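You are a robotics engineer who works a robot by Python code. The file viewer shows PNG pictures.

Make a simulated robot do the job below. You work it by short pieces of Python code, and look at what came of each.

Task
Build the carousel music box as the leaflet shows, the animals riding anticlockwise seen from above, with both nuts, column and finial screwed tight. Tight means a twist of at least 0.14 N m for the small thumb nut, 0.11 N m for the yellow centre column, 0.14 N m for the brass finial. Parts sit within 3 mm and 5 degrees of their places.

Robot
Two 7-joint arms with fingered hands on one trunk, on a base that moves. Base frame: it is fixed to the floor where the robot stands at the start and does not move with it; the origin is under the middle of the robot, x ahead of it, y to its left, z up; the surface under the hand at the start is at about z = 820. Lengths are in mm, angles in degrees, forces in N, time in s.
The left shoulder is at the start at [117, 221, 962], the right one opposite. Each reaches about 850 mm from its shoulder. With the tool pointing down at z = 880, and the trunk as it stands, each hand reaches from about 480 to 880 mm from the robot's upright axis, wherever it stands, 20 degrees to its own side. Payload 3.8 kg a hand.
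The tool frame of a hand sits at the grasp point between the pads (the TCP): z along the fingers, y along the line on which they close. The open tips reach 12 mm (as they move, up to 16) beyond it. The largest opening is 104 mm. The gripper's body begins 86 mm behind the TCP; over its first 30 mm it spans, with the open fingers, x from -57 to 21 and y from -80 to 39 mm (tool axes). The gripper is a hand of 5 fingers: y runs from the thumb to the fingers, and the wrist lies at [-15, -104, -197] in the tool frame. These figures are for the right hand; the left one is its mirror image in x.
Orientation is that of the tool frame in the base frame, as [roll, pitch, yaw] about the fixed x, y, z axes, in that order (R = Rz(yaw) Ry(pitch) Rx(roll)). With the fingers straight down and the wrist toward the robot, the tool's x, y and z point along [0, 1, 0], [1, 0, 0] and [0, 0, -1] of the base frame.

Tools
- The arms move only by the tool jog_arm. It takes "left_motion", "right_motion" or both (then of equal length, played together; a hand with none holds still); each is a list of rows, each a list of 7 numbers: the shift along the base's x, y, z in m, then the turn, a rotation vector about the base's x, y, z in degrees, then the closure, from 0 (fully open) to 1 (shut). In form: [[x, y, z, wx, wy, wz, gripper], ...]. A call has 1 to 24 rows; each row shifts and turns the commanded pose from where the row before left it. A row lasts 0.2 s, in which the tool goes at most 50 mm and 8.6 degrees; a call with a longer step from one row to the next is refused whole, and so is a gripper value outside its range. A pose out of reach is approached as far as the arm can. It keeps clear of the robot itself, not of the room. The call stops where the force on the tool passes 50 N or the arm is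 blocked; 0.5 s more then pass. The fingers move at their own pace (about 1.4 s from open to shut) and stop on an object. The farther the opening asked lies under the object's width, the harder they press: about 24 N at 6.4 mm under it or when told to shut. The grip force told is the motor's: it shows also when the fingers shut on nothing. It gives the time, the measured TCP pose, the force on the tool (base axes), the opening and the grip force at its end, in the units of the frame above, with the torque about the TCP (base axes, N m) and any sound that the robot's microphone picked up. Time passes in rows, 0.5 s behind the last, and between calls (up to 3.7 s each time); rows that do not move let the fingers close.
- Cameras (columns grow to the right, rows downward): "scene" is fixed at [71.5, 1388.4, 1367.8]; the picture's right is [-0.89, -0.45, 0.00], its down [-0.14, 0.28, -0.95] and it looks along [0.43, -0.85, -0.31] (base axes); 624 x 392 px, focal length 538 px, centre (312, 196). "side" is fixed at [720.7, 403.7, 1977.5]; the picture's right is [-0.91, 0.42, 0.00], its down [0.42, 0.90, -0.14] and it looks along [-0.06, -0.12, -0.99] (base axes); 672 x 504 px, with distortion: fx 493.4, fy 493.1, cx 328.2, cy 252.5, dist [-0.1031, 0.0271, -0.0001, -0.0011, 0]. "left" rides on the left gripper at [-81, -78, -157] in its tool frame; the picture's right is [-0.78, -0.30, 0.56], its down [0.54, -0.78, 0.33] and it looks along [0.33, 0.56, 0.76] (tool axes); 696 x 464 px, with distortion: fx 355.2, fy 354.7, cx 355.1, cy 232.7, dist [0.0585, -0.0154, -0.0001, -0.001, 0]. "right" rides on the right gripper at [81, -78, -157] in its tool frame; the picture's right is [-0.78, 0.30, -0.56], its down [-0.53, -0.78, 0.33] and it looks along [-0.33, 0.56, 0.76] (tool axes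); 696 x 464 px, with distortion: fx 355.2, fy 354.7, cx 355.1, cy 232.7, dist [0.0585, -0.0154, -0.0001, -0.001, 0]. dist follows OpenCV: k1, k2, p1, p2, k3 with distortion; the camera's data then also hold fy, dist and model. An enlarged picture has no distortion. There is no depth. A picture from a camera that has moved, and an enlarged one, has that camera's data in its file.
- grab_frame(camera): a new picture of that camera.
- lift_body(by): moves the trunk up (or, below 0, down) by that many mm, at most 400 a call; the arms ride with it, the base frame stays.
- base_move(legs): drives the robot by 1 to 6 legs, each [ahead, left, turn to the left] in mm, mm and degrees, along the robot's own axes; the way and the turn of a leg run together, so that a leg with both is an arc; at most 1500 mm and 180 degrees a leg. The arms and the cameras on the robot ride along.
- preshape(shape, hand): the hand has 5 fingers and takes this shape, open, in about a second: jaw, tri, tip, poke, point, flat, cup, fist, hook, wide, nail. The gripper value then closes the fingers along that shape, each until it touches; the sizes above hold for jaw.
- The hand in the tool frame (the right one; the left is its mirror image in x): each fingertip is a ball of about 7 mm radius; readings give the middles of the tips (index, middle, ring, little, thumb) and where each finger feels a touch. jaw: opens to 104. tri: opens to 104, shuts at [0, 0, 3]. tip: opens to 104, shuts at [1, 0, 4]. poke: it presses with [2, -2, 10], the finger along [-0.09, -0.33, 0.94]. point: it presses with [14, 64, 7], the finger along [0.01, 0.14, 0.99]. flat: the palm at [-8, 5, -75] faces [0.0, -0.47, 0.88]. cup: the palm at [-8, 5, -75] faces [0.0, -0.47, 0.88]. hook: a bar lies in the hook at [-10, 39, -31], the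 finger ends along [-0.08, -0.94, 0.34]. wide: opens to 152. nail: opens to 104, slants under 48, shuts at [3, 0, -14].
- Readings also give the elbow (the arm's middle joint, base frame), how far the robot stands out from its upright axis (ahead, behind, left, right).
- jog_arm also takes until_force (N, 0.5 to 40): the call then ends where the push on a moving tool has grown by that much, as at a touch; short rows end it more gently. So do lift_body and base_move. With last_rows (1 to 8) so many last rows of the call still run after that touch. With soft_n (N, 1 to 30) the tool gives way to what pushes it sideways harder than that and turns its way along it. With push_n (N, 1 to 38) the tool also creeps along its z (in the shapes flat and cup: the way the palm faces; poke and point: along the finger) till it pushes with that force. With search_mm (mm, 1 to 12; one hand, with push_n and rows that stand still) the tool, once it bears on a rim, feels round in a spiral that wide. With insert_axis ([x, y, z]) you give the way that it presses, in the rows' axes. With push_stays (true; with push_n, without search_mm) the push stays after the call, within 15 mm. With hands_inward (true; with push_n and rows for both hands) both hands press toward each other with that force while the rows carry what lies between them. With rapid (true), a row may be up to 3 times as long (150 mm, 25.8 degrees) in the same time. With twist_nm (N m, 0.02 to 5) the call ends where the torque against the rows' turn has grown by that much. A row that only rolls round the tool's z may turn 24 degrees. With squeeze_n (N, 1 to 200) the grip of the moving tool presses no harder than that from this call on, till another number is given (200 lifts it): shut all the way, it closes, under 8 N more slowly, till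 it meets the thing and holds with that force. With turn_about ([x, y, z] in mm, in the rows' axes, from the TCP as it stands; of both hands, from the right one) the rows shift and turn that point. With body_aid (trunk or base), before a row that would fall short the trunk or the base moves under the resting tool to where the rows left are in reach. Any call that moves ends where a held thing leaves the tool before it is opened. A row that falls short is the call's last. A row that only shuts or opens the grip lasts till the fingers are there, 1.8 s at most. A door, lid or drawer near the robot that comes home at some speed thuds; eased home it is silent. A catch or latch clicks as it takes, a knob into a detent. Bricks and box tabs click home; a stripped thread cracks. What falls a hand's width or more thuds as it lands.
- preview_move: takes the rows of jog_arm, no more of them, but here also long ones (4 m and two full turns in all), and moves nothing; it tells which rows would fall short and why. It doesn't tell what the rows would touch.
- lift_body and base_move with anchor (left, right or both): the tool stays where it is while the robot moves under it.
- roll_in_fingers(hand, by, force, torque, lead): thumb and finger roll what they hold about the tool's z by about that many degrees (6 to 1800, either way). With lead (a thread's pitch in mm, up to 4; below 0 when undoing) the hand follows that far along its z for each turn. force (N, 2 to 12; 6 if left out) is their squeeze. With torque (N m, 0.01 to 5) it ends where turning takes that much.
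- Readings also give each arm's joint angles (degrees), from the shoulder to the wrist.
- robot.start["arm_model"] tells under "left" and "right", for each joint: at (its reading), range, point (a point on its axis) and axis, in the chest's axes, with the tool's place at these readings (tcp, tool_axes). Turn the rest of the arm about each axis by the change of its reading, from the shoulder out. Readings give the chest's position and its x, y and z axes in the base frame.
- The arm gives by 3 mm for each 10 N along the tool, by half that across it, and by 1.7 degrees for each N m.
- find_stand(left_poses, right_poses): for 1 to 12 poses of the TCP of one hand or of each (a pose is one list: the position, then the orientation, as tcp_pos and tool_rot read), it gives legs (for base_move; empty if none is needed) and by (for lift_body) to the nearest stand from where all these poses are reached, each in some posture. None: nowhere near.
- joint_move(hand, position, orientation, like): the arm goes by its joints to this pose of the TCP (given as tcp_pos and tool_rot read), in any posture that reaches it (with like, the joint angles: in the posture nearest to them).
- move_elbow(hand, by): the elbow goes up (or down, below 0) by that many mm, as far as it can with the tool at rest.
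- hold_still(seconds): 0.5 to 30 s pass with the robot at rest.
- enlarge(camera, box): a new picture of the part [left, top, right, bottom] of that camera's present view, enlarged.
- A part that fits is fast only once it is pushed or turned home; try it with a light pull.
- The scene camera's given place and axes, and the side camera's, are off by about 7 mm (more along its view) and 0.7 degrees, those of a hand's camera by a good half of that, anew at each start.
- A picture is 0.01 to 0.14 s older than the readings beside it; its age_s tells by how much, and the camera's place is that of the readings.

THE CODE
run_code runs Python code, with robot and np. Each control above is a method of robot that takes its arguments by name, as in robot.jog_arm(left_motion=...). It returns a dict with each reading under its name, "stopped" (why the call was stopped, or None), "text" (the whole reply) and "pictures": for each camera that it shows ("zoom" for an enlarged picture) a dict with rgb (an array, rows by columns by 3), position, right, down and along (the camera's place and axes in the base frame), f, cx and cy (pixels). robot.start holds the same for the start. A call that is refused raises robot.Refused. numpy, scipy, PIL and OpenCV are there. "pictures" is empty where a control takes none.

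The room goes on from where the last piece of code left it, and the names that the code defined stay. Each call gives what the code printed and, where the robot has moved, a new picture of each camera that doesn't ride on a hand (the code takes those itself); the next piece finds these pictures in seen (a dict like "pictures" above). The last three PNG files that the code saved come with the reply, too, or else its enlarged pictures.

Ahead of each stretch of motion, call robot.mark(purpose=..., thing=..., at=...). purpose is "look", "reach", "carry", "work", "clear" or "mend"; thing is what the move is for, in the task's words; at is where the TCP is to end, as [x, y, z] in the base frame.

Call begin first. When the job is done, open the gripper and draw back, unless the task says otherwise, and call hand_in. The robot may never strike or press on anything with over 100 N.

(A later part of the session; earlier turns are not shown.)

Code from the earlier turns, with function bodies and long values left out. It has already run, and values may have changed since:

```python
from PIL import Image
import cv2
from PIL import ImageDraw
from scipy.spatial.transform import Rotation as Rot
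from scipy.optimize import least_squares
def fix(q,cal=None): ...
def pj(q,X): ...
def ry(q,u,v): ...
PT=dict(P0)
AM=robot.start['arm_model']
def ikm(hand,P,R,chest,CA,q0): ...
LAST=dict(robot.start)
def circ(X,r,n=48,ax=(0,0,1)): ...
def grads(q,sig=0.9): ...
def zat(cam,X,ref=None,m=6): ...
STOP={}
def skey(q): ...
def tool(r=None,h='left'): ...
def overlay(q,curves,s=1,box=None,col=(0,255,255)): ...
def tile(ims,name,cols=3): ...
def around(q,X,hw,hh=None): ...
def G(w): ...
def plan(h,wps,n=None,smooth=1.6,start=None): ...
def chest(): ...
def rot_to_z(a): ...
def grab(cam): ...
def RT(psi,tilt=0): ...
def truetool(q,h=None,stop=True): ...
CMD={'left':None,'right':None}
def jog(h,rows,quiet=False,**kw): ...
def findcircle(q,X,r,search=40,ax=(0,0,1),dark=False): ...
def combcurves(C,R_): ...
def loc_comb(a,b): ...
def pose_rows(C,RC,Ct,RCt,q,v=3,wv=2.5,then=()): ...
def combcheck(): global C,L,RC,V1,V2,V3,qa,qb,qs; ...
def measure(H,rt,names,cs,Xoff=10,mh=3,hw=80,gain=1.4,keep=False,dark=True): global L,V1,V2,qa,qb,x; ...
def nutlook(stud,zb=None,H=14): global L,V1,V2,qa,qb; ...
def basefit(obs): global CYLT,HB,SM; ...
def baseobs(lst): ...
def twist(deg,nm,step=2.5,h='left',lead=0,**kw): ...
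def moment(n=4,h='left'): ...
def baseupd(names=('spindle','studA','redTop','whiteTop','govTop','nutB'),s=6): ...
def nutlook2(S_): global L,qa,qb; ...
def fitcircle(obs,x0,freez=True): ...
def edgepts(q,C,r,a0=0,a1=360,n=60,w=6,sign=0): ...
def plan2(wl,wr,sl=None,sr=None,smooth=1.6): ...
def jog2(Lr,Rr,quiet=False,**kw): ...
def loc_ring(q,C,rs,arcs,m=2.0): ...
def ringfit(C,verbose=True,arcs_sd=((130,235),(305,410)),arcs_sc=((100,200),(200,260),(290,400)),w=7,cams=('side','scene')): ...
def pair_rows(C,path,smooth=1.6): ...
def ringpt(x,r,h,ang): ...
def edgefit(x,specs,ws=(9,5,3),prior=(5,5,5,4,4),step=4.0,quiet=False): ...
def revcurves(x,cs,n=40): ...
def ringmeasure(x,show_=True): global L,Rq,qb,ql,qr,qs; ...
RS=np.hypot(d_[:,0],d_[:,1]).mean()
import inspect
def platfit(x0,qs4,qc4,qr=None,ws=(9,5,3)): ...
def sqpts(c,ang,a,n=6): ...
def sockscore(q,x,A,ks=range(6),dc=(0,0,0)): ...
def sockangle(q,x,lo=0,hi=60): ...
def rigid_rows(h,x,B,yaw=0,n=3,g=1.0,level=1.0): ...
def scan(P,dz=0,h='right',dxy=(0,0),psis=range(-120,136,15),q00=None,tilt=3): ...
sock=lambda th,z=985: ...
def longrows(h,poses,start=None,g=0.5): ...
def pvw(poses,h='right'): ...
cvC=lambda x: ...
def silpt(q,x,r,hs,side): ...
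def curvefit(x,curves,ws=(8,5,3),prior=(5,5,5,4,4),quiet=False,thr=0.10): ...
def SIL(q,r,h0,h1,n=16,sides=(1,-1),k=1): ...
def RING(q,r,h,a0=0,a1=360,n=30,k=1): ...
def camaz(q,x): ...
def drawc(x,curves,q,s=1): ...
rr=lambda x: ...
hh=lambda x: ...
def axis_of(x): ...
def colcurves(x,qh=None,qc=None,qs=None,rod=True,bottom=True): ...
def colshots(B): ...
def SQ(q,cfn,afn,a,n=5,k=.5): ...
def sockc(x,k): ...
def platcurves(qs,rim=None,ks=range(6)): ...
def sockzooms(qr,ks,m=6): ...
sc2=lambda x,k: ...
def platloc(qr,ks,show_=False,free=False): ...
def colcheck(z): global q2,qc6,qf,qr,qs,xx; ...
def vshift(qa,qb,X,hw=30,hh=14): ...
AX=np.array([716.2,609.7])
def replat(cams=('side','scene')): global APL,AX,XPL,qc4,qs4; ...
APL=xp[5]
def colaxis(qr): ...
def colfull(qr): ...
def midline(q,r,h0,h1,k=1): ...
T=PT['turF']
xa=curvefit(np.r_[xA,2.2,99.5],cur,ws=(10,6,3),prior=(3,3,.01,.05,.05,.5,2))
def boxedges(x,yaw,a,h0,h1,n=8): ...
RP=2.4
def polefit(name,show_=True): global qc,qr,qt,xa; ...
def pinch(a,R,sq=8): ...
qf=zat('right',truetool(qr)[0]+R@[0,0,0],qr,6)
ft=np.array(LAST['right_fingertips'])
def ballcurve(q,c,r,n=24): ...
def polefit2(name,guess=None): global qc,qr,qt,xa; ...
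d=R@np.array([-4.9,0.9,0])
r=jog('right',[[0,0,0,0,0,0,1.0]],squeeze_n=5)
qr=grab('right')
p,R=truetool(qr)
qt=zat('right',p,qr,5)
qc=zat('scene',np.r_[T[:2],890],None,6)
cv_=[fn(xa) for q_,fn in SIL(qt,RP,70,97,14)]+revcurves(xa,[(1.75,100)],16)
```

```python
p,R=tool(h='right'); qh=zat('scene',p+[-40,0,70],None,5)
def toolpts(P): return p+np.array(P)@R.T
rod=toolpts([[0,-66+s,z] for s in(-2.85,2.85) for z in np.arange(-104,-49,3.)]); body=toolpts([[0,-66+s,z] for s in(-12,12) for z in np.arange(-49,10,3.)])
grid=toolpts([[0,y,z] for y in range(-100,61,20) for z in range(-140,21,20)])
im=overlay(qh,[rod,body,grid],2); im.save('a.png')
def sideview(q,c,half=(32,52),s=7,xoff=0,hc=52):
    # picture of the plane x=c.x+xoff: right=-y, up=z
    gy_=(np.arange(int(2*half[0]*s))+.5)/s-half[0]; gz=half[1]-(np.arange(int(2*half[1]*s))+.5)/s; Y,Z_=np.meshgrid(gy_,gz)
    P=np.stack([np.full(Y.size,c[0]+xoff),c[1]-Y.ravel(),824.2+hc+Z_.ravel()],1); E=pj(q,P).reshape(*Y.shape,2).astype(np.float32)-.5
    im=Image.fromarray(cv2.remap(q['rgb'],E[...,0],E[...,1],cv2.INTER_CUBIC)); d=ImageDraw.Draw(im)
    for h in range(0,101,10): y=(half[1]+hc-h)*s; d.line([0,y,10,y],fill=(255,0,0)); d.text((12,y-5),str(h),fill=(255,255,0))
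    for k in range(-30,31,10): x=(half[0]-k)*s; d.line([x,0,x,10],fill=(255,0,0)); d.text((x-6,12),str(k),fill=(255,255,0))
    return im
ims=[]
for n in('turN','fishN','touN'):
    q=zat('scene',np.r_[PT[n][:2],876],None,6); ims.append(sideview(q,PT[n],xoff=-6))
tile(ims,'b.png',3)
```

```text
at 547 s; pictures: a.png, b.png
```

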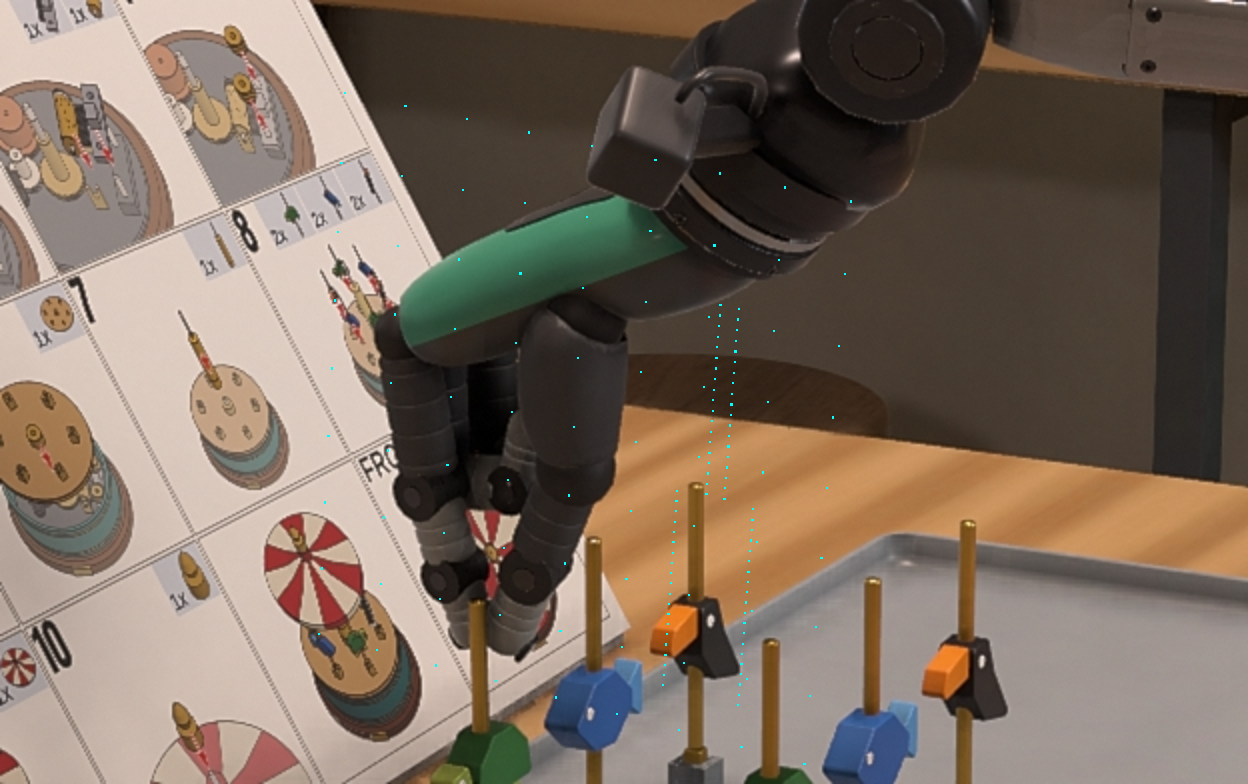

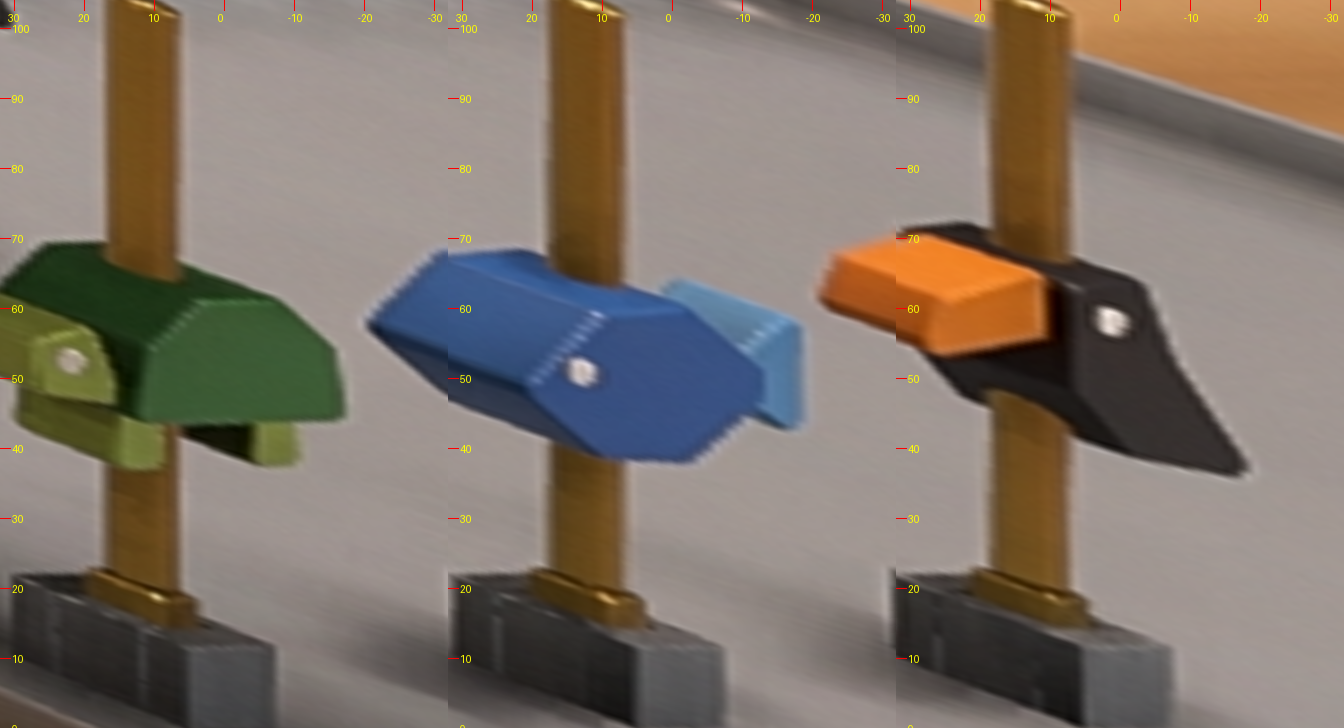

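```python
def RB(psi,tilt=2.5,beta=9): return RT(psi,tilt)@Rot.from_euler('y',beta,degrees=True).as_matrix()
sock=lambda th,z=985: np.r_[AX+RS*np.array([np.cos(np.radians(th)),np.sin(np.radians(th))]),z]
c,A=chest(); print(c)
ths=list(range(-50,71,10)); print('      ',ths)
for dxy in((0,0),(0,50),(30,0)):
  for beta in(9,20):
    for z in(946,975):
        q=np.array([112.6,-5.4,-85.8,60.4,62.5,-80.1,63.6]); o={}
        for seq in([t for t in ths if t>=10],[t for t in ths if t<10][::-1]):
            qq=q.copy()
            for t in seq:
                e,qq,m=ikm('right',sock(t,z),RB(t,2.5,beta),c+[*dxy,0],A,qq); lo,hi=np.array(AM['right']['range']).T
                o[t]='%2d:j%d'%(m,np.minimum(qq-lo,hi-qq).argmin()+1) if e<1.5 else '  .  '
        print(dxy,beta,z,' '.join(o[t] for t in ths))
for t in(-37,-27,-17,33,43,53):
    print(t,pvw([([804,120,1000],RB(0)),([790,450,985],RB(t/2)),(sock(t,975),RB(t)),(sock(t,946),RB(t))]))
```

```text
[ 133.1  462.1 1091.2]
       [-50, -40, -30, -20, -10, 0, 10, 20, 30, 40, 50, 60, 70]
(0, 0) 9 946  2:j2  6:j2  9:j2 11:j2 12:j2 13:j2 13:j2 12:j2  9:j2  4:j2   .     .     .  
(0, 0) 9 975  0:j2  4:j2  8:j2 10:j2 11:j2 12:j2 12:j2 10:j2  8:j2  0:j2   .     .     .  
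(0, 0) 20 946 14:j2 17:j2 19:j2 21:j2 22:j2 21:j2 20:j2 17:j2 12:j2   .     .     .     .  
(0, 0) 20 975 13:j2 17:j2 19:j2 20:j2 21:j2 21:j2 19:j2 17:j2 11:j2   .     .     .     .  
(0, 50) 9 946 15:j2 18:j2 21:j2 22:j2 24:j2 24:j2 24:j2 24:j2 22:j2 20:j2 17:j2 10:j2   .  
(0, 50) 9 975 14:j2 17:j2 20:j2 22:j2 23:j2 24:j2 24:j2 23:j2 21:j2 19:j2 15:j2  7:j2   .  
(0, 50) 20 946 24:j2 27:j2 29:j2 31:j2 32:j2 31:j2 30:j2 28:j2 25:j2 20:j2  7:j2   .     .  
(0, 50) 20 975 23:j2 26:j2 29:j2 31:j2 31:j2 31:j2 29:j2 27:j2 24:j2 18:j2   .     .     .  
(30, 0) 9 946  8:j2 11:j2 14:j2 16:j2 17:j2 18:j2 19:j2 18:j2 17:j2 15:j2 12:j2  8:j2   .  
(30, 0) 9 975  7:j2 11:j2 13:j2 15:j2 17:j2 18:j2 18:j2 18:j2 16:j2 14:j2 11:j2  6:j2   .  
(30, 0) 20 946 17:j2 20:j2 23:j2 25:j2 26:j2 26:j2 25:j2 24:j2 21:j2 17:j2  9:j2   .     .  
(30, 0) 20 975 16:j2 20:j2 22:j2 24:j2 25:j2 25:j2 25:j2 23:j2 20:j2 16:j2  7:j2   .     .  
-37 every row is in reach
-27 every row is in reach
-17 every row is in reach
33 every row is in reach
43 every row is in reach
53 right hand would fall short: row 3, 4 (row 3: joint 2 at its end (1 is at the shoulder); short by 26.0 mm and 3.0 degrees; the last pose is in reach with the trunk moved by -50.0 mm; with body_aid the robot looks for a place from which the rows are in reach)
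at 547 s; pictures: scene, side
```

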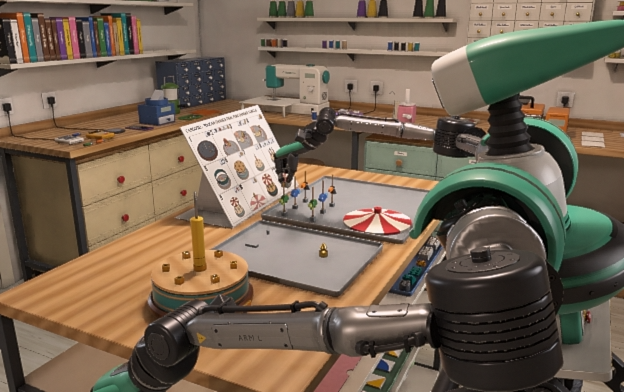

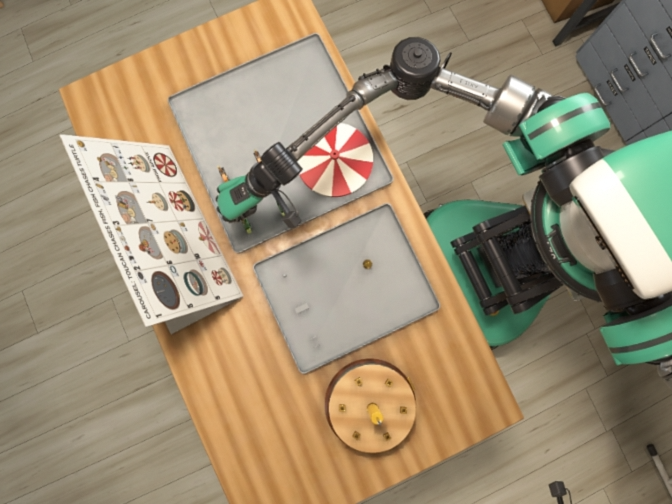

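```python
PINB=np.array([0.7,0.2,3.4]); HG=54.5
def stepg(rows,pairs):
    """closure as steps: pairs of (first row, width)"""
    for i,r_ in enumerate(rows):
        for i0,w in pairs:
            if i>=i0: r_[6]=round(G(w),4) if w>0 else 1.0
    return rows
def picktgt(name,u=0.0,h=HG):
    Rk=RB(0.8); return np.r_[PT[name][0],PT[name][1]+u,824.2+h]-Rk@PINB,Rk
tgt,Rk=picktgt('touF',-0.5)
robot.mark(purpose='reach',thing='toucan',at=tgt.round().tolist())
rows=plan('right',[dict(t=1.0,d=[0,0,2]),dict(d=[0,-3,30],v=20),dict(p=[tgt[0],tgt[1]+12,950],R=Rk,v=35),dict(p=[tgt[0],tgt[1],935],v=14),dict(p=tgt+[0,0,10],v=20),dict(p=tgt,v=10)],start=CMD['right'],smooth=1.2)
rows=stepg(rows,[(0,30)]); print(len(rows)); r=jog('right',rows)
T=PT['touF']; qr=grab('right'); q1=zat('right',np.r_[T[:2],872],qr,3.5); qc=zat('scene',np.r_[T[:2],885],None,6)
p,R=truetool(qr); print(p,tgt)
xA=np.r_[T[:2],824.2,0,0]; cv_=[fn(xA) for q_,fn in SIL(q1,RP,70,97,14)]+revcurves(xA,[(1.75,100)],16)+boxedges(xA,0.8,3.0,12,16,4)
tile([overlay(q1,cv_),overlay(qc,cv_),Image.fromarray(qr['rgb'])],'a.png',2)
```

```text
12
t 550.7 stop: None | pos [805.2, -15.6, 880.4] rot [177.6, -9.2, 91.1] F [0.1, -0.1, 0.0] M [-0.01, -0.01, 0.02] w 31.1 g 0.0
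  read-cmd [-0.19 -0.6  -1.54]
[806.88 -14.36 882.06] [805.39 -15.   881.94]
at 551 s; pictures: scene, side, a.png
```

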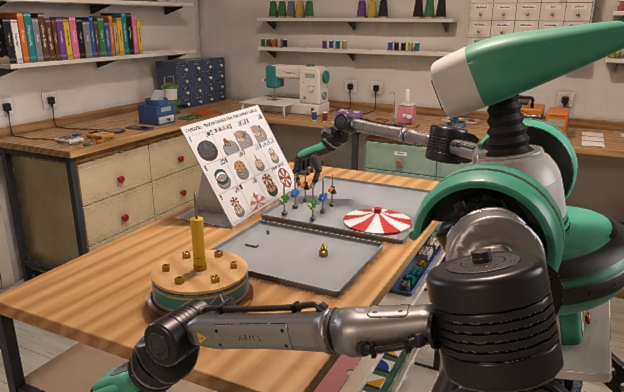

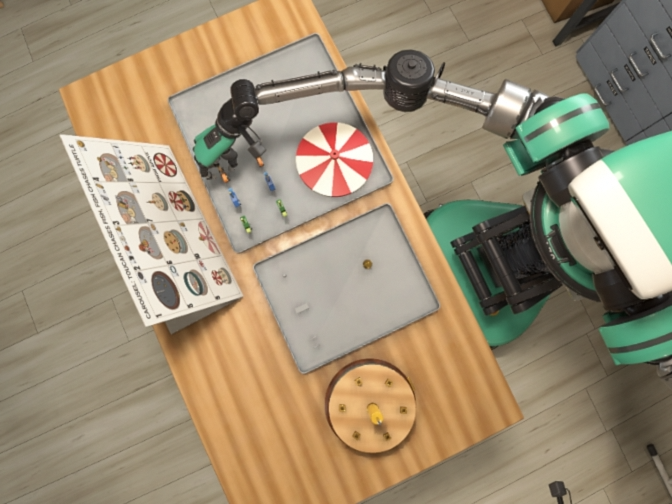

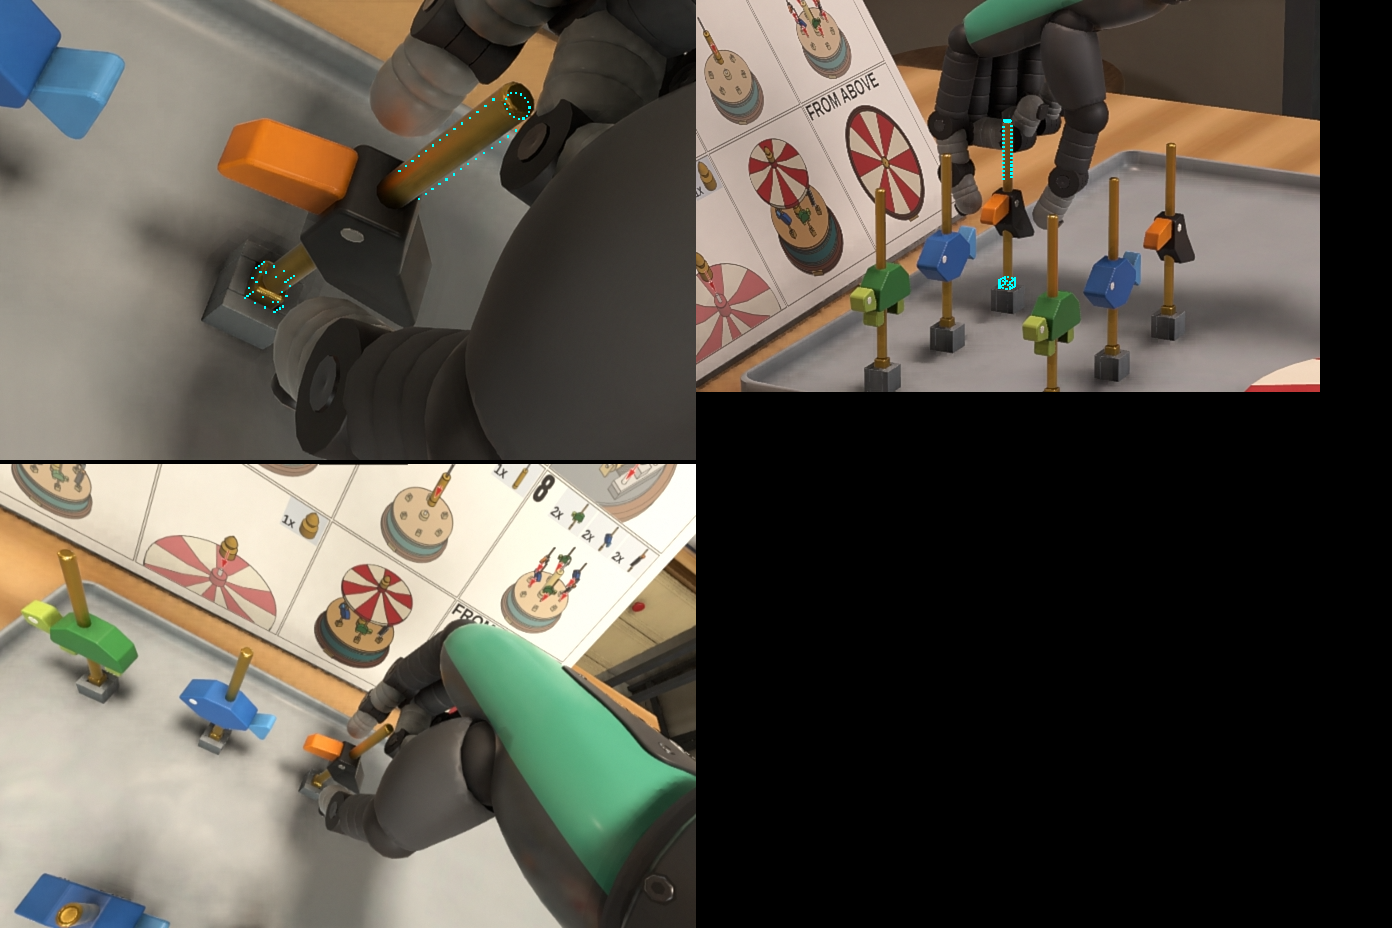

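```python
r=jog('right',[[0,0,0,0,0,0,1.0]],squeeze_n=7); print(r['right_fingertips'])
qr=grab('right'); q1=zat('right',np.r_[T[:2],872],qr,3.5); qc=zat('scene',np.r_[T[:2],885],None,6)
tile([overlay(q1,cv_),overlay(qc,cv_)],'a.png',2)
```

```text
t 552.4 stop: None | pos [805.1, -15.7, 880.7] rot [177.5, -9.2, 91.1] F [1.3, 0.4, 0.7] M [0.0, -0.02, 0.02] w 6.8 g 7.3
  > left_mean force: [0.0, -0.18, 0.04]
  > right_touch: [[1.4, 5.1, 4.1], -, -, -, [0.8, -7.2, 2.9]]
  read-cmd [-0.29 -0.7  -1.24]
[[3.0, 10.2, 4.6], [-8.6, -2.9, -52.7], [-24.3, -7.4, -59.3], [-35.3, -8.0, -65.2], [0.3, -12.6, 3.2]]
at 552 s; pictures: scene, side, a.png
```

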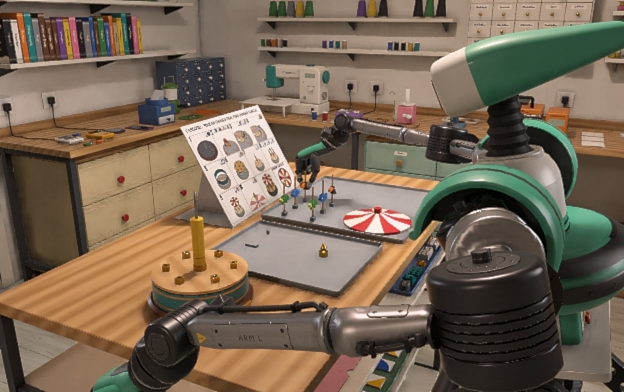

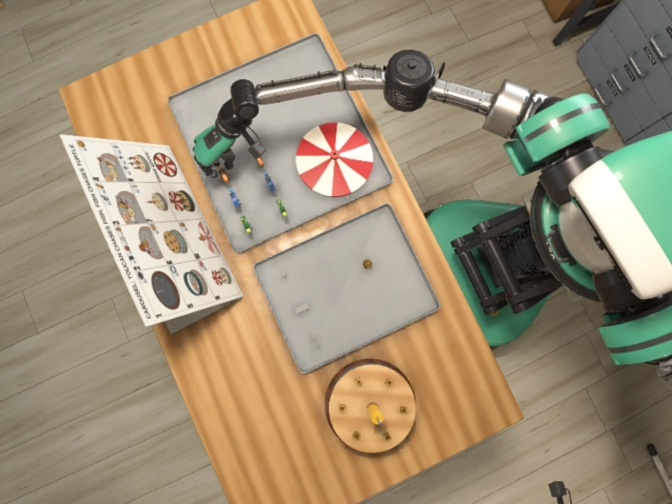

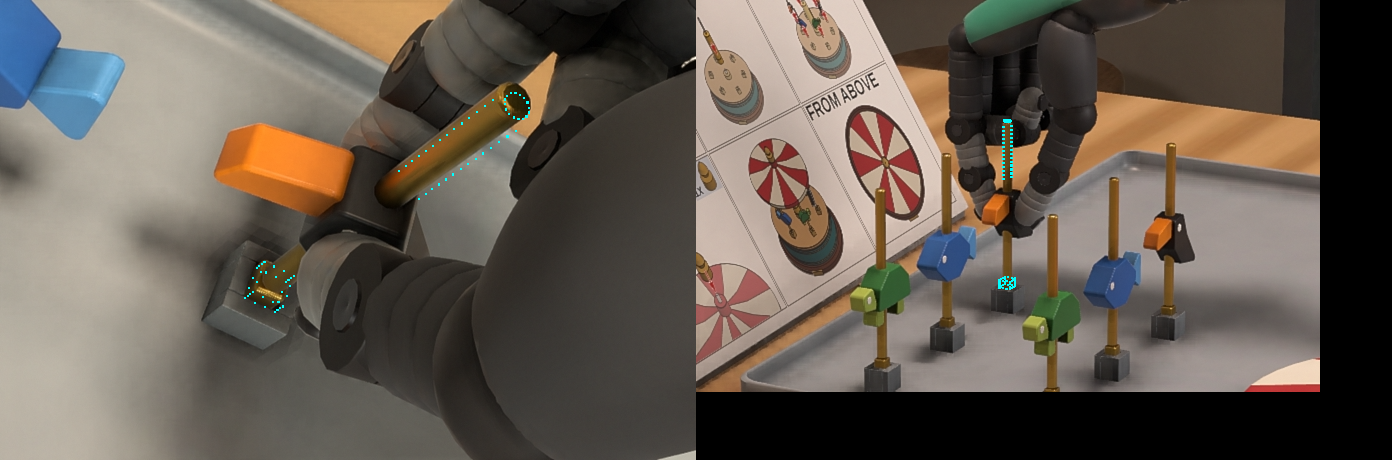

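```python
def sockpos(th): return np.r_[AX+66.16*np.array([np.cos(np.radians(th)),np.sin(np.radians(th))]),900.5]
def carry(name,th,foot0,skew=3.0,hoverz=906,high=True,label=None):
    p0,R0=CMD['right']; pr=tool(h='right')[0]; Q=Rot.from_euler('z',th-0.8-skew,degrees=True).as_matrix(); R1=Q@R0
    S=sockpos(th); hov=np.r_[S[:2],hoverz]+Q@(pr-foot0)
    robot.mark(purpose='carry',thing=label,at=(hov-[0,0,hoverz-888]).round().tolist())
    Rm=Rot.from_euler('z',(th-0.8-skew)*0.6,degrees=True).as_matrix()@R0
    w=[dict(d=[0,0,18],v=10)]
    if high: w+=[dict(d=[0,0,75],v=38),dict(p=[p0[0],p0[1]+30,1000],v=38),dict(p=[max(p0[0]-5,745),max(170,p0[1]+80),1000],v=46)]
    else: w+=[dict(d=[0,12,40],v=30),dict(p=[max(p0[0]-5,745),p0[1]+130,985],v=42)]
    if th>0: w+=[dict(p=[797,540,985],R=Rm,v=46),dict(p=[hov[0]+8,hov[1]-18,hov[2]+10],R=R1,v=32)]
    else: w+=[dict(p=[788,440,985],R=Rm,v=46),dict(p=[hov[0]+2,hov[1]-22,hov[2]+12],R=R1,v=36)]
    w+=[dict(p=hov,v=10)]
    rows=plan('right',w,start=(p0,R0),smooth=1.6); print(len(rows),'rows'); return jog('right',rows)
foot0=np.r_[PT['touF'][:2],824.2]; r=carry('touF',APL,foot0,label='toucan')
S=sockpos(APL); qr=grab('right'); q1=zat('right',S+[0,0,10],qr,6); q2=zat('right',S+[0,0,55],qr,3); qc=zat('scene',S+[0,0,45],None,6)
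xA=np.r_[S[:2],906,0,0]; cv_=[fn(xA) for q_,fn in SIL(q1,RP,70,97,14)]+revcurves(xA,[(1.75,100)],16)+boxedges(xA,APL,3.0,0,16,4)
tile([overlay(q1,cv_),overlay(q2,cv_),overlay(qc,cv_),Image.fromarray(qr['rgb'])],'a.png',2)
```

```text
23 rows
t 557.4 stop: None | pos [771.2, 646.2, 963.3] rot [177.5, -9.0, 120.6] F [-0.1, -0.3, 0.5] M [0.01, 0.02, 0.0] w 6.5 g 6.9
  > right_touch: [[1.0, 4.5, 3.3], -, -, -, [-0.3, -7.1, 3.2]]
  read-cmd [0.59 1.38 0.8 ]
at 557 s; pictures: scene, side, a.png
```

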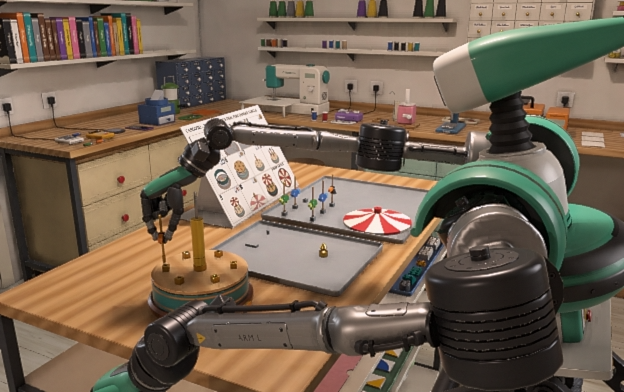

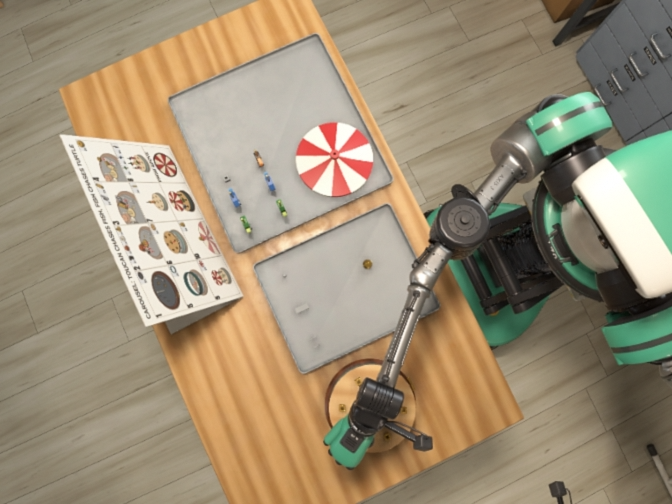

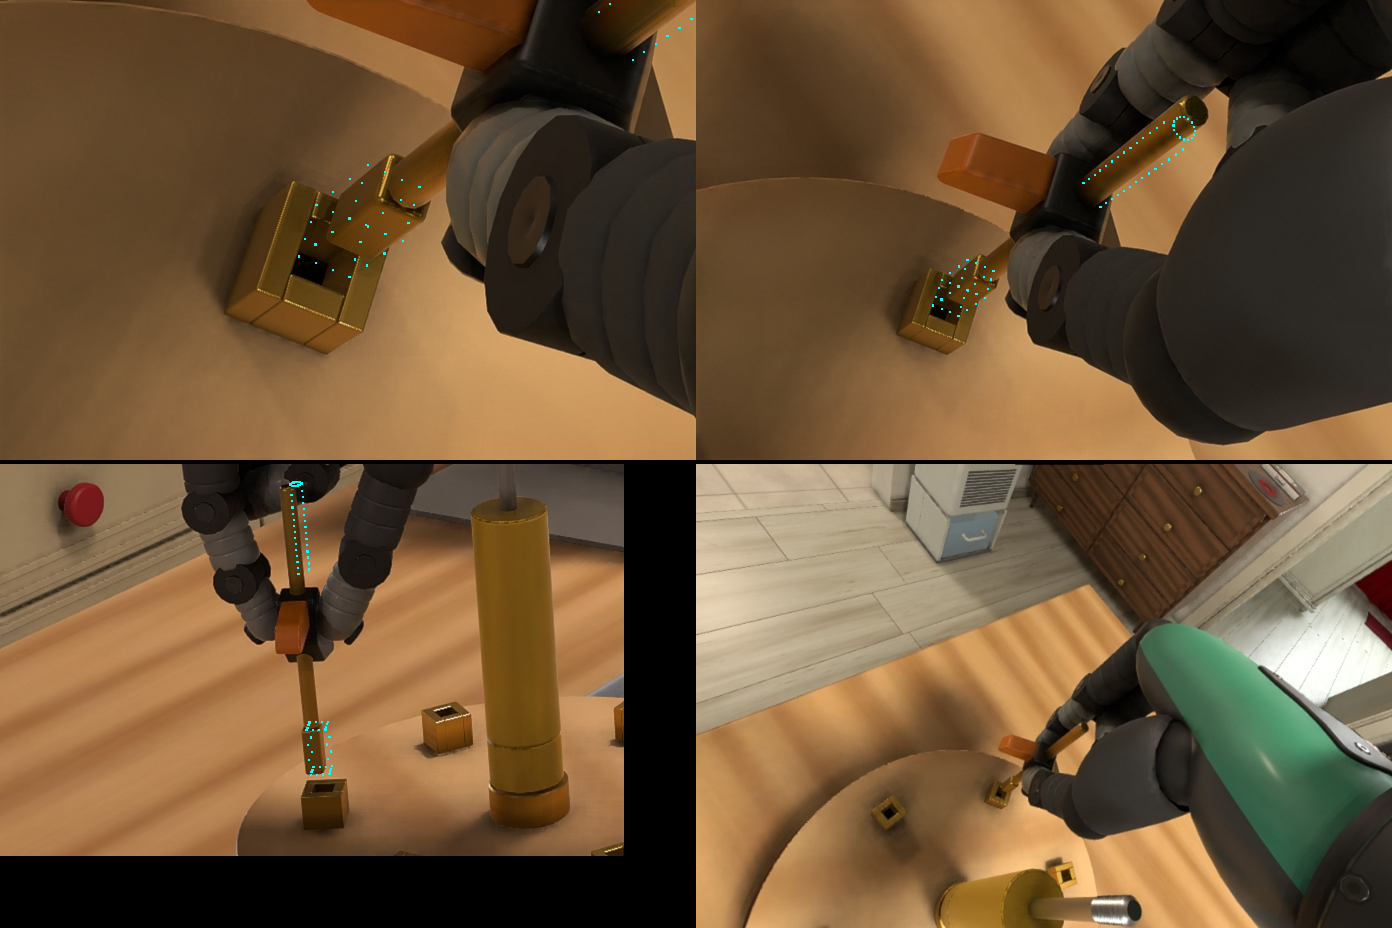

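```python
def Qof(x): return rot_to_z(axis_of(x)).T@Rot.from_euler('z',x[5],degrees=True).as_matrix()
def LINE(q,A_,B_,n=8,k=.6):
    L=np.array(A_,float)+np.outer(np.linspace(0,1,n),np.array(B_,float)-A_)
    fn=lambda x:x[:3]+L@Qof(x).T; fn.k=k; return [(q,fn)]
def pegcurves(q,x,hmin=0,bottom=True,top=True):
    v=Qof(x).T@(fix(q)['position']-x[:3]); v=v[:2]/np.linalg.norm(v[:2]); n=np.array([-v[1],v[0]]); cur=[]
    cs=np.array([[1,1],[-1,1],[-1,-1],[1,-1]])*2.4
    for sg in(1,-1):
        c=cs[np.argmax(sg*cs@n)]+sg*0.6*n; cur+=LINE(q,[*c,hmin+1.5],[*c,14.5],10)
    for f in np.array([[1,0],[0,1],[-1,0],[0,-1]]):
        t=np.array([-f[1],f[0]])
        if f@v>0.3:
            if bottom: cur+=LINE(q,[*(2.9*f-2*t),0.25],[*(2.9*f+2*t),0.25],7,k=.5)
    return cur
def animalfit(x0,qr,bottom=True,hmin=0,name='a.png',qs=None):
    x0=np.array(x0,float); q1=zat('right',x0[:3]+[0,0,6],qr,6); q2=zat('right',x0[:3]+[0,0,84],qr,6); qc=zat('scene',x0[:3]+[0,0,42],None,6)
    az=camaz(q2,x0)
    # coarse: the pole alone
    (u,v),s=findcircle(q2,x0[:3]+axis_of(x0)*100,1.75,60,ax=axis_of(x0)); c,d=ry(q2,u,v)
    cur0=SIL(q2,RP,70,96,14,k=.8)+RING(q2,RP-.1,99.4,az+110,az+250,12,k=.6)+SIL(qc,RP,68,88,10,k=.8)+SIL(qc,RP,18,35,10,k=.8)+SIL(q1,RP,19,27,8,k=.8)
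    T0=x0[:3]+axis_of(x0)*100; top=c+d*(T0[2]-c[2])/d[2]; G0=x0[:3]+axis_of(x0)*54
    x1=x0.copy()
    # shift by the scene picture: best lateral offsets of the upper and the lower pole
    gx,gy=grads(qc); vv=fix(qc)['position']-x0[:3]; n=np.cross([0,0,1],vv); n/=np.linalg.norm(n); offs=[]
    for h0,h1 in((18,35),(68,88)):
        S_=np.arange(-5,5.01,.1); sc=[]
        for s_ in S_:
            t=0
            for sd_ in(1,-1):
                E=(pj(qc,silpt(qc,x0,RP,np.linspace(h0,h1,14),sd_)+s_*n)-.5).astype(np.float32); t+=np.sqrt(np.linalg.norm(cv2.remap(gx,E[None,:,0],E[None,:,1],cv2.INTER_LINEAR)[0],axis=1)).mean()
            sc.append(t)
        offs.append(S_[int(np.argmax(sc))])
    def f(x): return np.r_[(x[:3]+axis_of(x)*26-x0[:3]-axis_of(x0)*26)@n-offs[0],(x[:3]+axis_of(x)*78-x0[:3]-axis_of(x0)*78)@n-offs[1],(pj(q2,x[:3]+axis_of(x)*100)[0]-[u,v])/15,(x-x0)/[5,5,2,3,3,1]]
    x1=least_squares(f,x0).x
    x1=curvefit(x1,cur0,ws=(10,6),prior=(3,3,1,3,3,.01),quiet=True)
    cur=cur0+pegcurves(q1,x1,hmin,bottom)+pegcurves(qc,x1,hmin,bottom)
    x=curvefit(x1,cur,ws=(6,4,3),prior=(3,3,2,3,3,6),quiet=True)
    print('animal',x)
    tile([overlay(q1,[fn(x) for q_,fn in cur if q_ is q1],2,around(q1,x[:3]+[0,0,6],130,110)),overlay(q2,[fn(x) for q_,fn in cur if q_ is q2],1,around(q2,x[:3]+[0,0,84],220,220)),overlay(qc,[fn(x) for q_,fn in cur if q_ is qc],1.3,around(qc,x[:3]+[0,0,42],110,170))],name,3)
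    return x
def guess(yaw,hg=HG):
    p,R=truetool(qr); g=p+R@np.array([0.7,-0.8,3.4]); return np.r_[g-[0,0,hg],0,0,yaw]
xp=platloc(qr,[1,5],True); 
xa=animalfit(guess(APL),qr); print('foot-socket',xa[:3]-sockpos(APL),'yaw',xa[5]-APL)
```

```text
platform seen [715.11 610.18 882.93  33.05]
animal [771.74 647.9  907.04   0.06   0.87  34.52]
foot-socket [1.8  0.67 6.54] yaw 1.363842471900611
at 557 s; pictures: c.png, a.png
```

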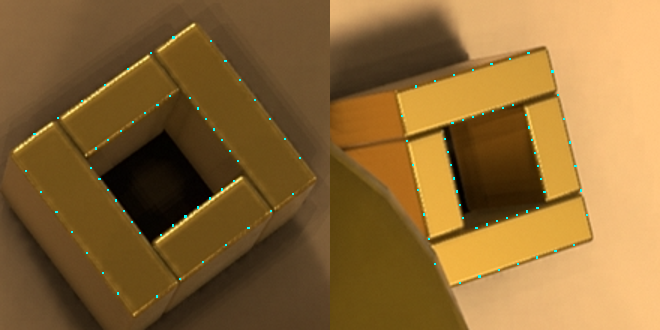

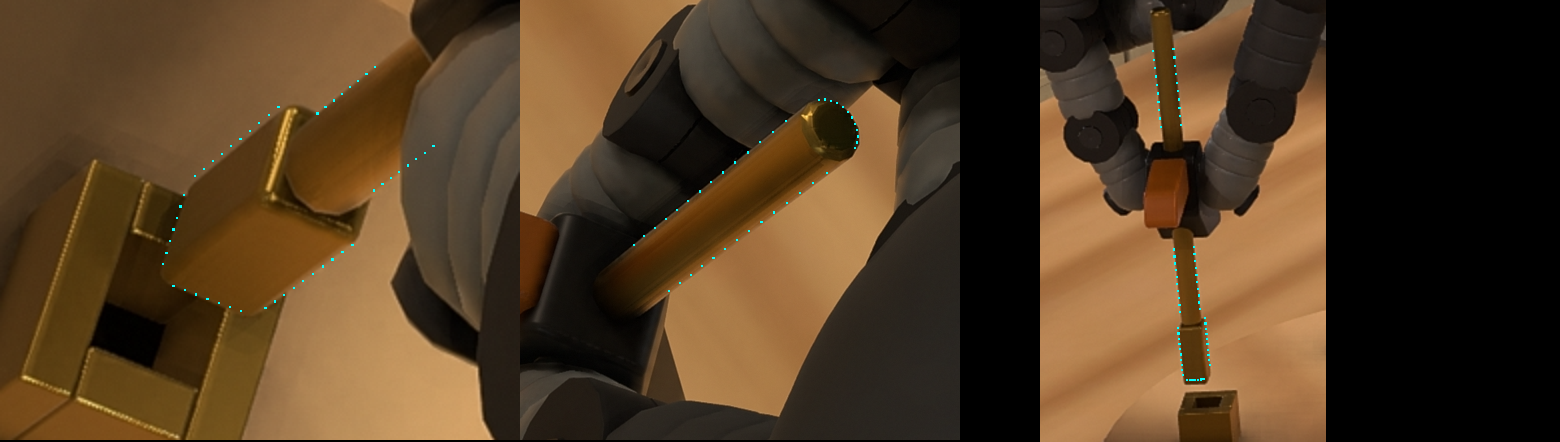

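```python
def animalfit(x0,qr,bottom=True,hmin=0,name='a.png',th=None):
    x0=np.array(x0,float); q1=zat('right',x0[:3]+[0,0,3],qr,6); q2=zat('right',x0[:3]+[0,0,84],qr,6); qc=zat('scene',x0[:3]+[0,0,42],None,6)
    az=camaz(q2,x0)
    (u,v),s=findcircle(q2,x0[:3]+axis_of(x0)*100,1.75,60,ax=axis_of(x0))
    cur0=SIL(q2,RP,70,96,14,k=.8)+RING(q2,RP-.1,99.4,az+110,az+250,12,k=.6)+SIL(qc,2.3,68,88,10,k=.8)+SIL(qc,2.3,18,35,10,k=.8)+SIL(q1,RP,19,24,6,k=.8)
    gx,gy=grads(qc); vv=fix(qc)['position']-x0[:3]; n=np.cross([0,0,1],vv); n/=np.linalg.norm(n); offs=[]
    def samp(g,P): E=(pj(qc,P)-.5).astype(np.float32); return np.sqrt(np.linalg.norm(cv2.remap(g,E[None,:,0],E[None,:,1],cv2.INTER_LINEAR)[0],axis=1)).mean()
    for h0,h1 in((18,35),(68,88)):
        S_=np.arange(-5,5.01,.1); sc=[sum(samp(gx,silpt(qc,x0,2.3,np.linspace(h0,h1,14),sd_)+s_*n) for sd_ in(1,-1)) for s_ in S_]; offs.append(S_[int(np.argmax(sc))])
    def f(x): return np.r_[(x[:3]+axis_of(x)*26-x0[:3]-axis_of(x0)*26)@n-offs[0],(x[:3]+axis_of(x)*78-x0[:3]-axis_of(x0)*78)@n-offs[1],(pj(q2,x[:3]+axis_of(x)*100)[0]-[u,v])/15,(x-x0)/[5,5,2,3,3,1]]
    x1=least_squares(f,x0).x
    x=curvefit(x1,cur0,ws=(10,6),prior=(3,3,1,3,3,.01),quiet=True)
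    for it_ in range(2):
        if bottom:
            B=[fn for q_,fn in pegcurves(qc,x)[2:]]; S_=np.arange(-2.5,2.51,.05)
            sc=[sum(samp(gy,fn(x)+[0,0,s_]) for fn in B)*np.exp(-.5*(s_/5)**2) for s_ in S_]; zb=x[2]+S_[int(np.argmax(sc))]
        else: zb=x0[2]
        cur=cur0+pegcurves(q1,x,hmin,bottom)+pegcurves(qc,x,hmin,False)
        cur_=[(q_,(lambda y,fn=fn:fn(np.r_[y[:2],zb,y[3:]]))) for q_,fn in cur]
        for (q_,a_),(q__,b_) in zip(cur_,cur): a_.k=b_.k
        x=curvefit(x,cur_,ws=(7,4,3),prior=(3,3,2,3,3,6),quiet=True); x[2]=zb
    print('animal',x)
    ex=[] if th is None else [sqpts(sockpos(th),th,a_)[0] for a_ in(3.4,6.35)]
    tile([overlay(q1,[fn(x) for q_,fn in cur if q_ is q1]+ex,2,around(q1,x[:3]+[0,0,3],130,115)),overlay(q2,[fn(x) for q_,fn in cur if q_ is q2],1,around(q2,x[:3]+[0,0,84],220,220)),overlay(qc,[fn(x) for q_,fn in pegcurves(qc,x)+cur if q_ is qc]+ex[1:],4,around(qc,x[:3]+[0,0,3],55,55))],name,3)
    return x
def pegcurves(q,x,hmin=0,bottom=True,top=True):
    v=Qof(x).T@(fix(q)['position']-x[:3]); v=v[:2]/np.linalg.norm(v[:2]); n=np.array([-v[1],v[0]]); cur=[]
    cs=np.array([[1,1],[-1,1],[-1,-1],[1,-1]])*2.3
    for sg in(1,-1):
        c=cs[np.argmax(sg*cs@n)]+sg*0.6*n; cur+=LINE(q,[*c,hmin+1.5],[*c,14.5],10)
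    for f in np.array([[1,0],[0,1],[-1,0],[0,-1]]):
        t=np.array([-f[1],f[0]])
        if f@v>0.3 and bottom: cur+=LINE(q,[*(2.8*f-1.9*t),0.25],[*(2.8*f+1.9*t),0.25],7,k=.5)
    return cur
def sockloc(qr,th):
    """shift the hand camera in x,y so that the socket at th is where the model has it"""
    S=sockpos(th); q=zat('right',S,qr,6); s0=STOP.get(skey(qr),np.zeros(6)).copy(); az=camaz(q,np.r_[S,0,0])
    vis=[np.cos(np.radians(th+90*j-az))>0.2 for j in range(4)]
    cur=[c_ for a_ in(3.4,6.35) for j,c_ in enumerate(SQ(q,lambda x:x[:3],lambda x:th,a_,n=9)) if vis[j]]
    xs=curvefit(np.r_[S,0,0],[(q_,(lambda y,fn=fn:fn(np.r_[y[:2],900.5,0,0]))) for q_,fn in cur],ws=(4,2.5,1.5),prior=(2,2,1,1,1),quiet=True)
    s0[:2]-=xs[:2]-S[:2]; STOP[skey(qr)]=s0; print('socket resid',xs[:2]-S[:2])
sockloc(qr,APL); xa=animalfit(guess(APL),qr,th=APL); print('foot-socket',xa[:3]-sockpos(APL),'yaw',xa[5]-APL)
```

```text
socket resid [ 0.07 -0.01]
animal [771.89 647.85 905.87  -0.05   0.9   32.47]
foot-socket [1.94 0.62 5.37] yaw -0.6942785865678545
at 557 s; pictures: a.png
```

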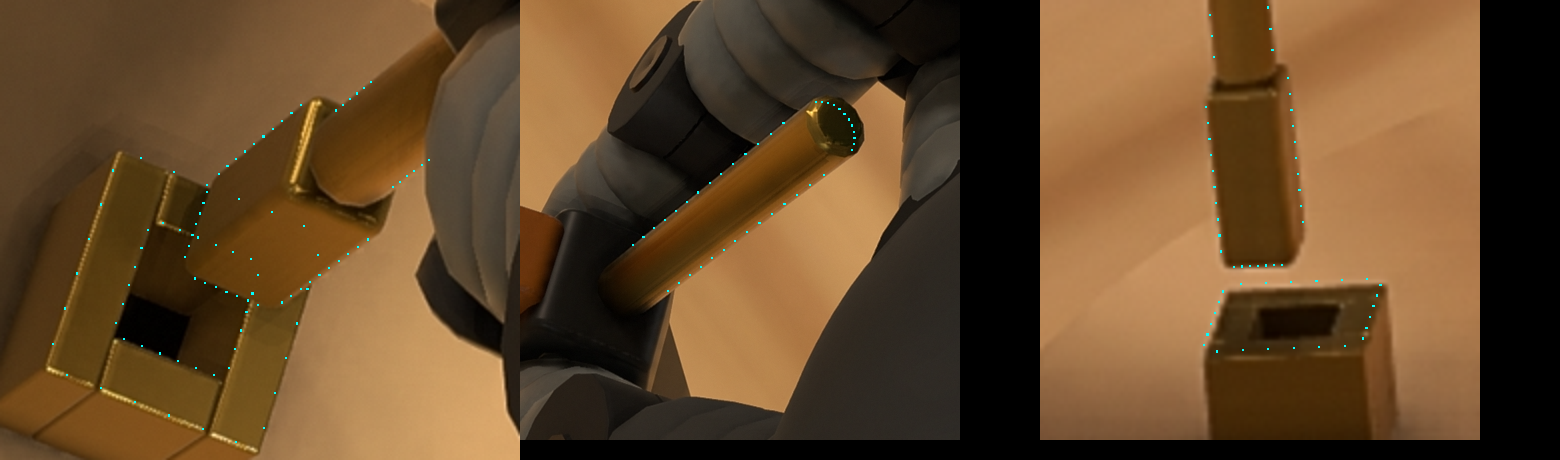

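```python
ZS0=0.5  # the scene camera sees the socket tops this much lower
src=inspect.getsource(animalfit).replace("zb=x[2]+S_[int(np.argmax(sc))]","zb=x[2]+S_[int(np.argmax(sc))]+ZS0"); exec(src)
def measure_a(th,x0=None,ks=None,**kw):
    global qr,xa
    qr=grab('right'); k0=int(round((th-APL)/60))
    platloc(qr,ks or [(k0+1)%6,(k0-1)%6]); sockloc(qr,th)
    xa=animalfit(guess(th) if x0 is None else x0,qr,th=th,**kw); print('foot-socket',xa[:3]-sockpos(th),'yaw',round(xa[5]-th,1)); return xa
def align_a(th,h=1.8,n=2):
    rows=rigid_rows('right',xa,sockpos(th)+[0,0,h],float(np.clip(th-xa[5],-8,8))*0.8,n,level=0.8); return jog('right',rows)
xa[2]+=0.5; xa[0]-=0.1
align_a(APL); measure_a(APL)
```

```text
t 558.4 stop: None | pos [770.7, 644.1, 958.0] rot [177.1, -9.7, 121.1] F [0.6, -0.7, -0.2] M [0.01, 0.01, 0.01] w 6.5 g 6.9
  > right_touch: [[0.7, 4.7, 4.3], -, -, -, [0.1, -7.4, 3.1]]
  read-cmd [ 1.87  0.62 -0.41]
platform seen [715.08 610.91 883.16  33.16]
socket resid [0.04 0.13]
animal [769.87 645.61 901.66   0.17   0.1   33.24]
foot-socket [-0.08 -1.63  1.16] yaw 0.1
at 558 s; pictures: scene, side, a.png
```

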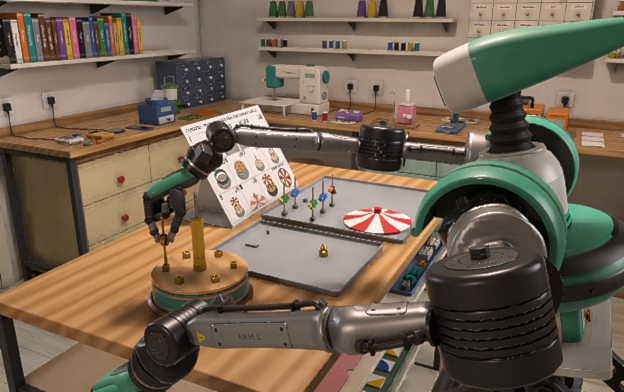

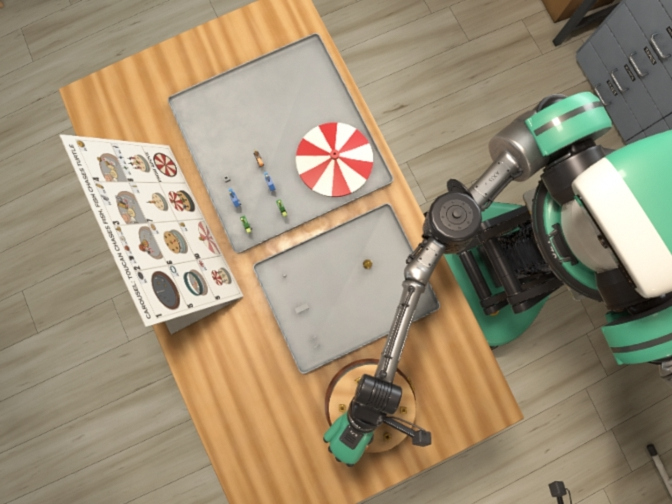

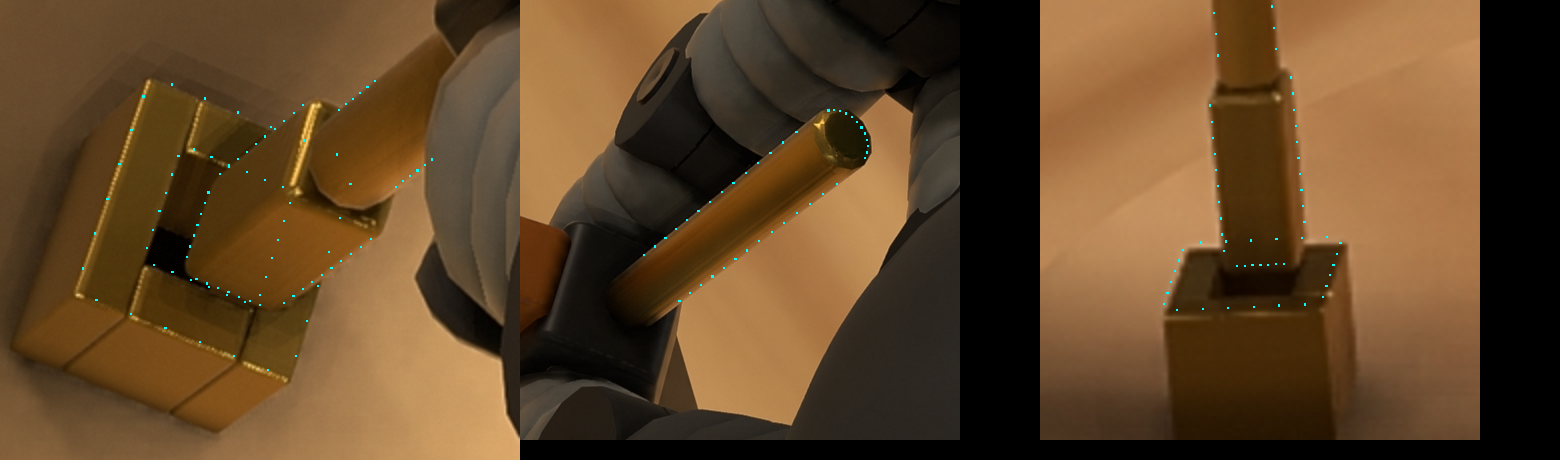

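```python
def trim_insert(th,tol=0.5,tries=3):
    for i in range(tries+1):
        e=xa[:3]-sockpos(th)
        if np.abs(Rot.from_euler('z',-th,degrees=True).apply(e)[:2]).max()<tol: break
        if i==tries: print('not centred'); return False
        dz=float(np.clip(1.3-e[2],-3,1)) if abs(e[2]-1.3)>0.6 else 0
        jog('right',[[-e[0]/1000,-e[1]/1000,dz/1000,0,0,0,1.0]],quiet=True); measure_a(th,np.r_[sockpos(th)[:2],xa[2]+dz,xa[3:]])
    z0=tool(h='right')[0][2]; depth=e[2]+12.6
    rows=[[-e[0]/2000,-e[1]/2000,-0.001,0,0,0,1.0],[0,0,-0.0012,0,0,0,1.0],[0,0,-0.0015,0,0,0,1.0]]+[[0,0,-(depth+2.5-3.7)/5000,0,0,0,1.0]]*5
    r=jog('right',rows,until_force=3); print('went down',round(z0-tool(h='right')[0][2],1),'of',round(depth,1)); return True
def look_a(th):
    global qr
    S=sockpos(th); qr=grab('right'); q1=zat('right',S+[0,0,10],qr,5); qc=zat('scene',S+[0,0,35],None,6); xA=np.r_[S[:2],887.9,0,0]
    cv_=boxedges(xA,th,2.9,12.6,16,4)+revcurves(xA,[(1.75,100)],12)
    tile([overlay(q1,cv_),overlay(qc,cv_)],'b.png',2)
if trim_insert(APL): look_a(APL)
```

```text
platform seen [715.73 612.82 882.49  33.06]
socket resid [0.1  0.08]
animal [769.31 647.73 902.07   0.37  -0.1   34.34]
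foot-socket [-0.64  0.5   1.57] yaw 1.2
platform seen [715.82 612.72 882.4   33.08]
socket resid [0.05 0.1 ]
animal [769.29 648.02 902.24   0.36  -0.07  33.9 ]
foot-socket [-0.66  0.78  1.74] yaw 0.7
platform seen [715.64 611.45 882.08  33.06]
socket resid [0.08 0.02]
animal [770.48 646.38 901.72   0.29   0.05  33.37]
foot-socket [ 0.54 -0.85  1.22] yaw 0.2
not centred
at 560 s; pictures: scene, side, a.png
```

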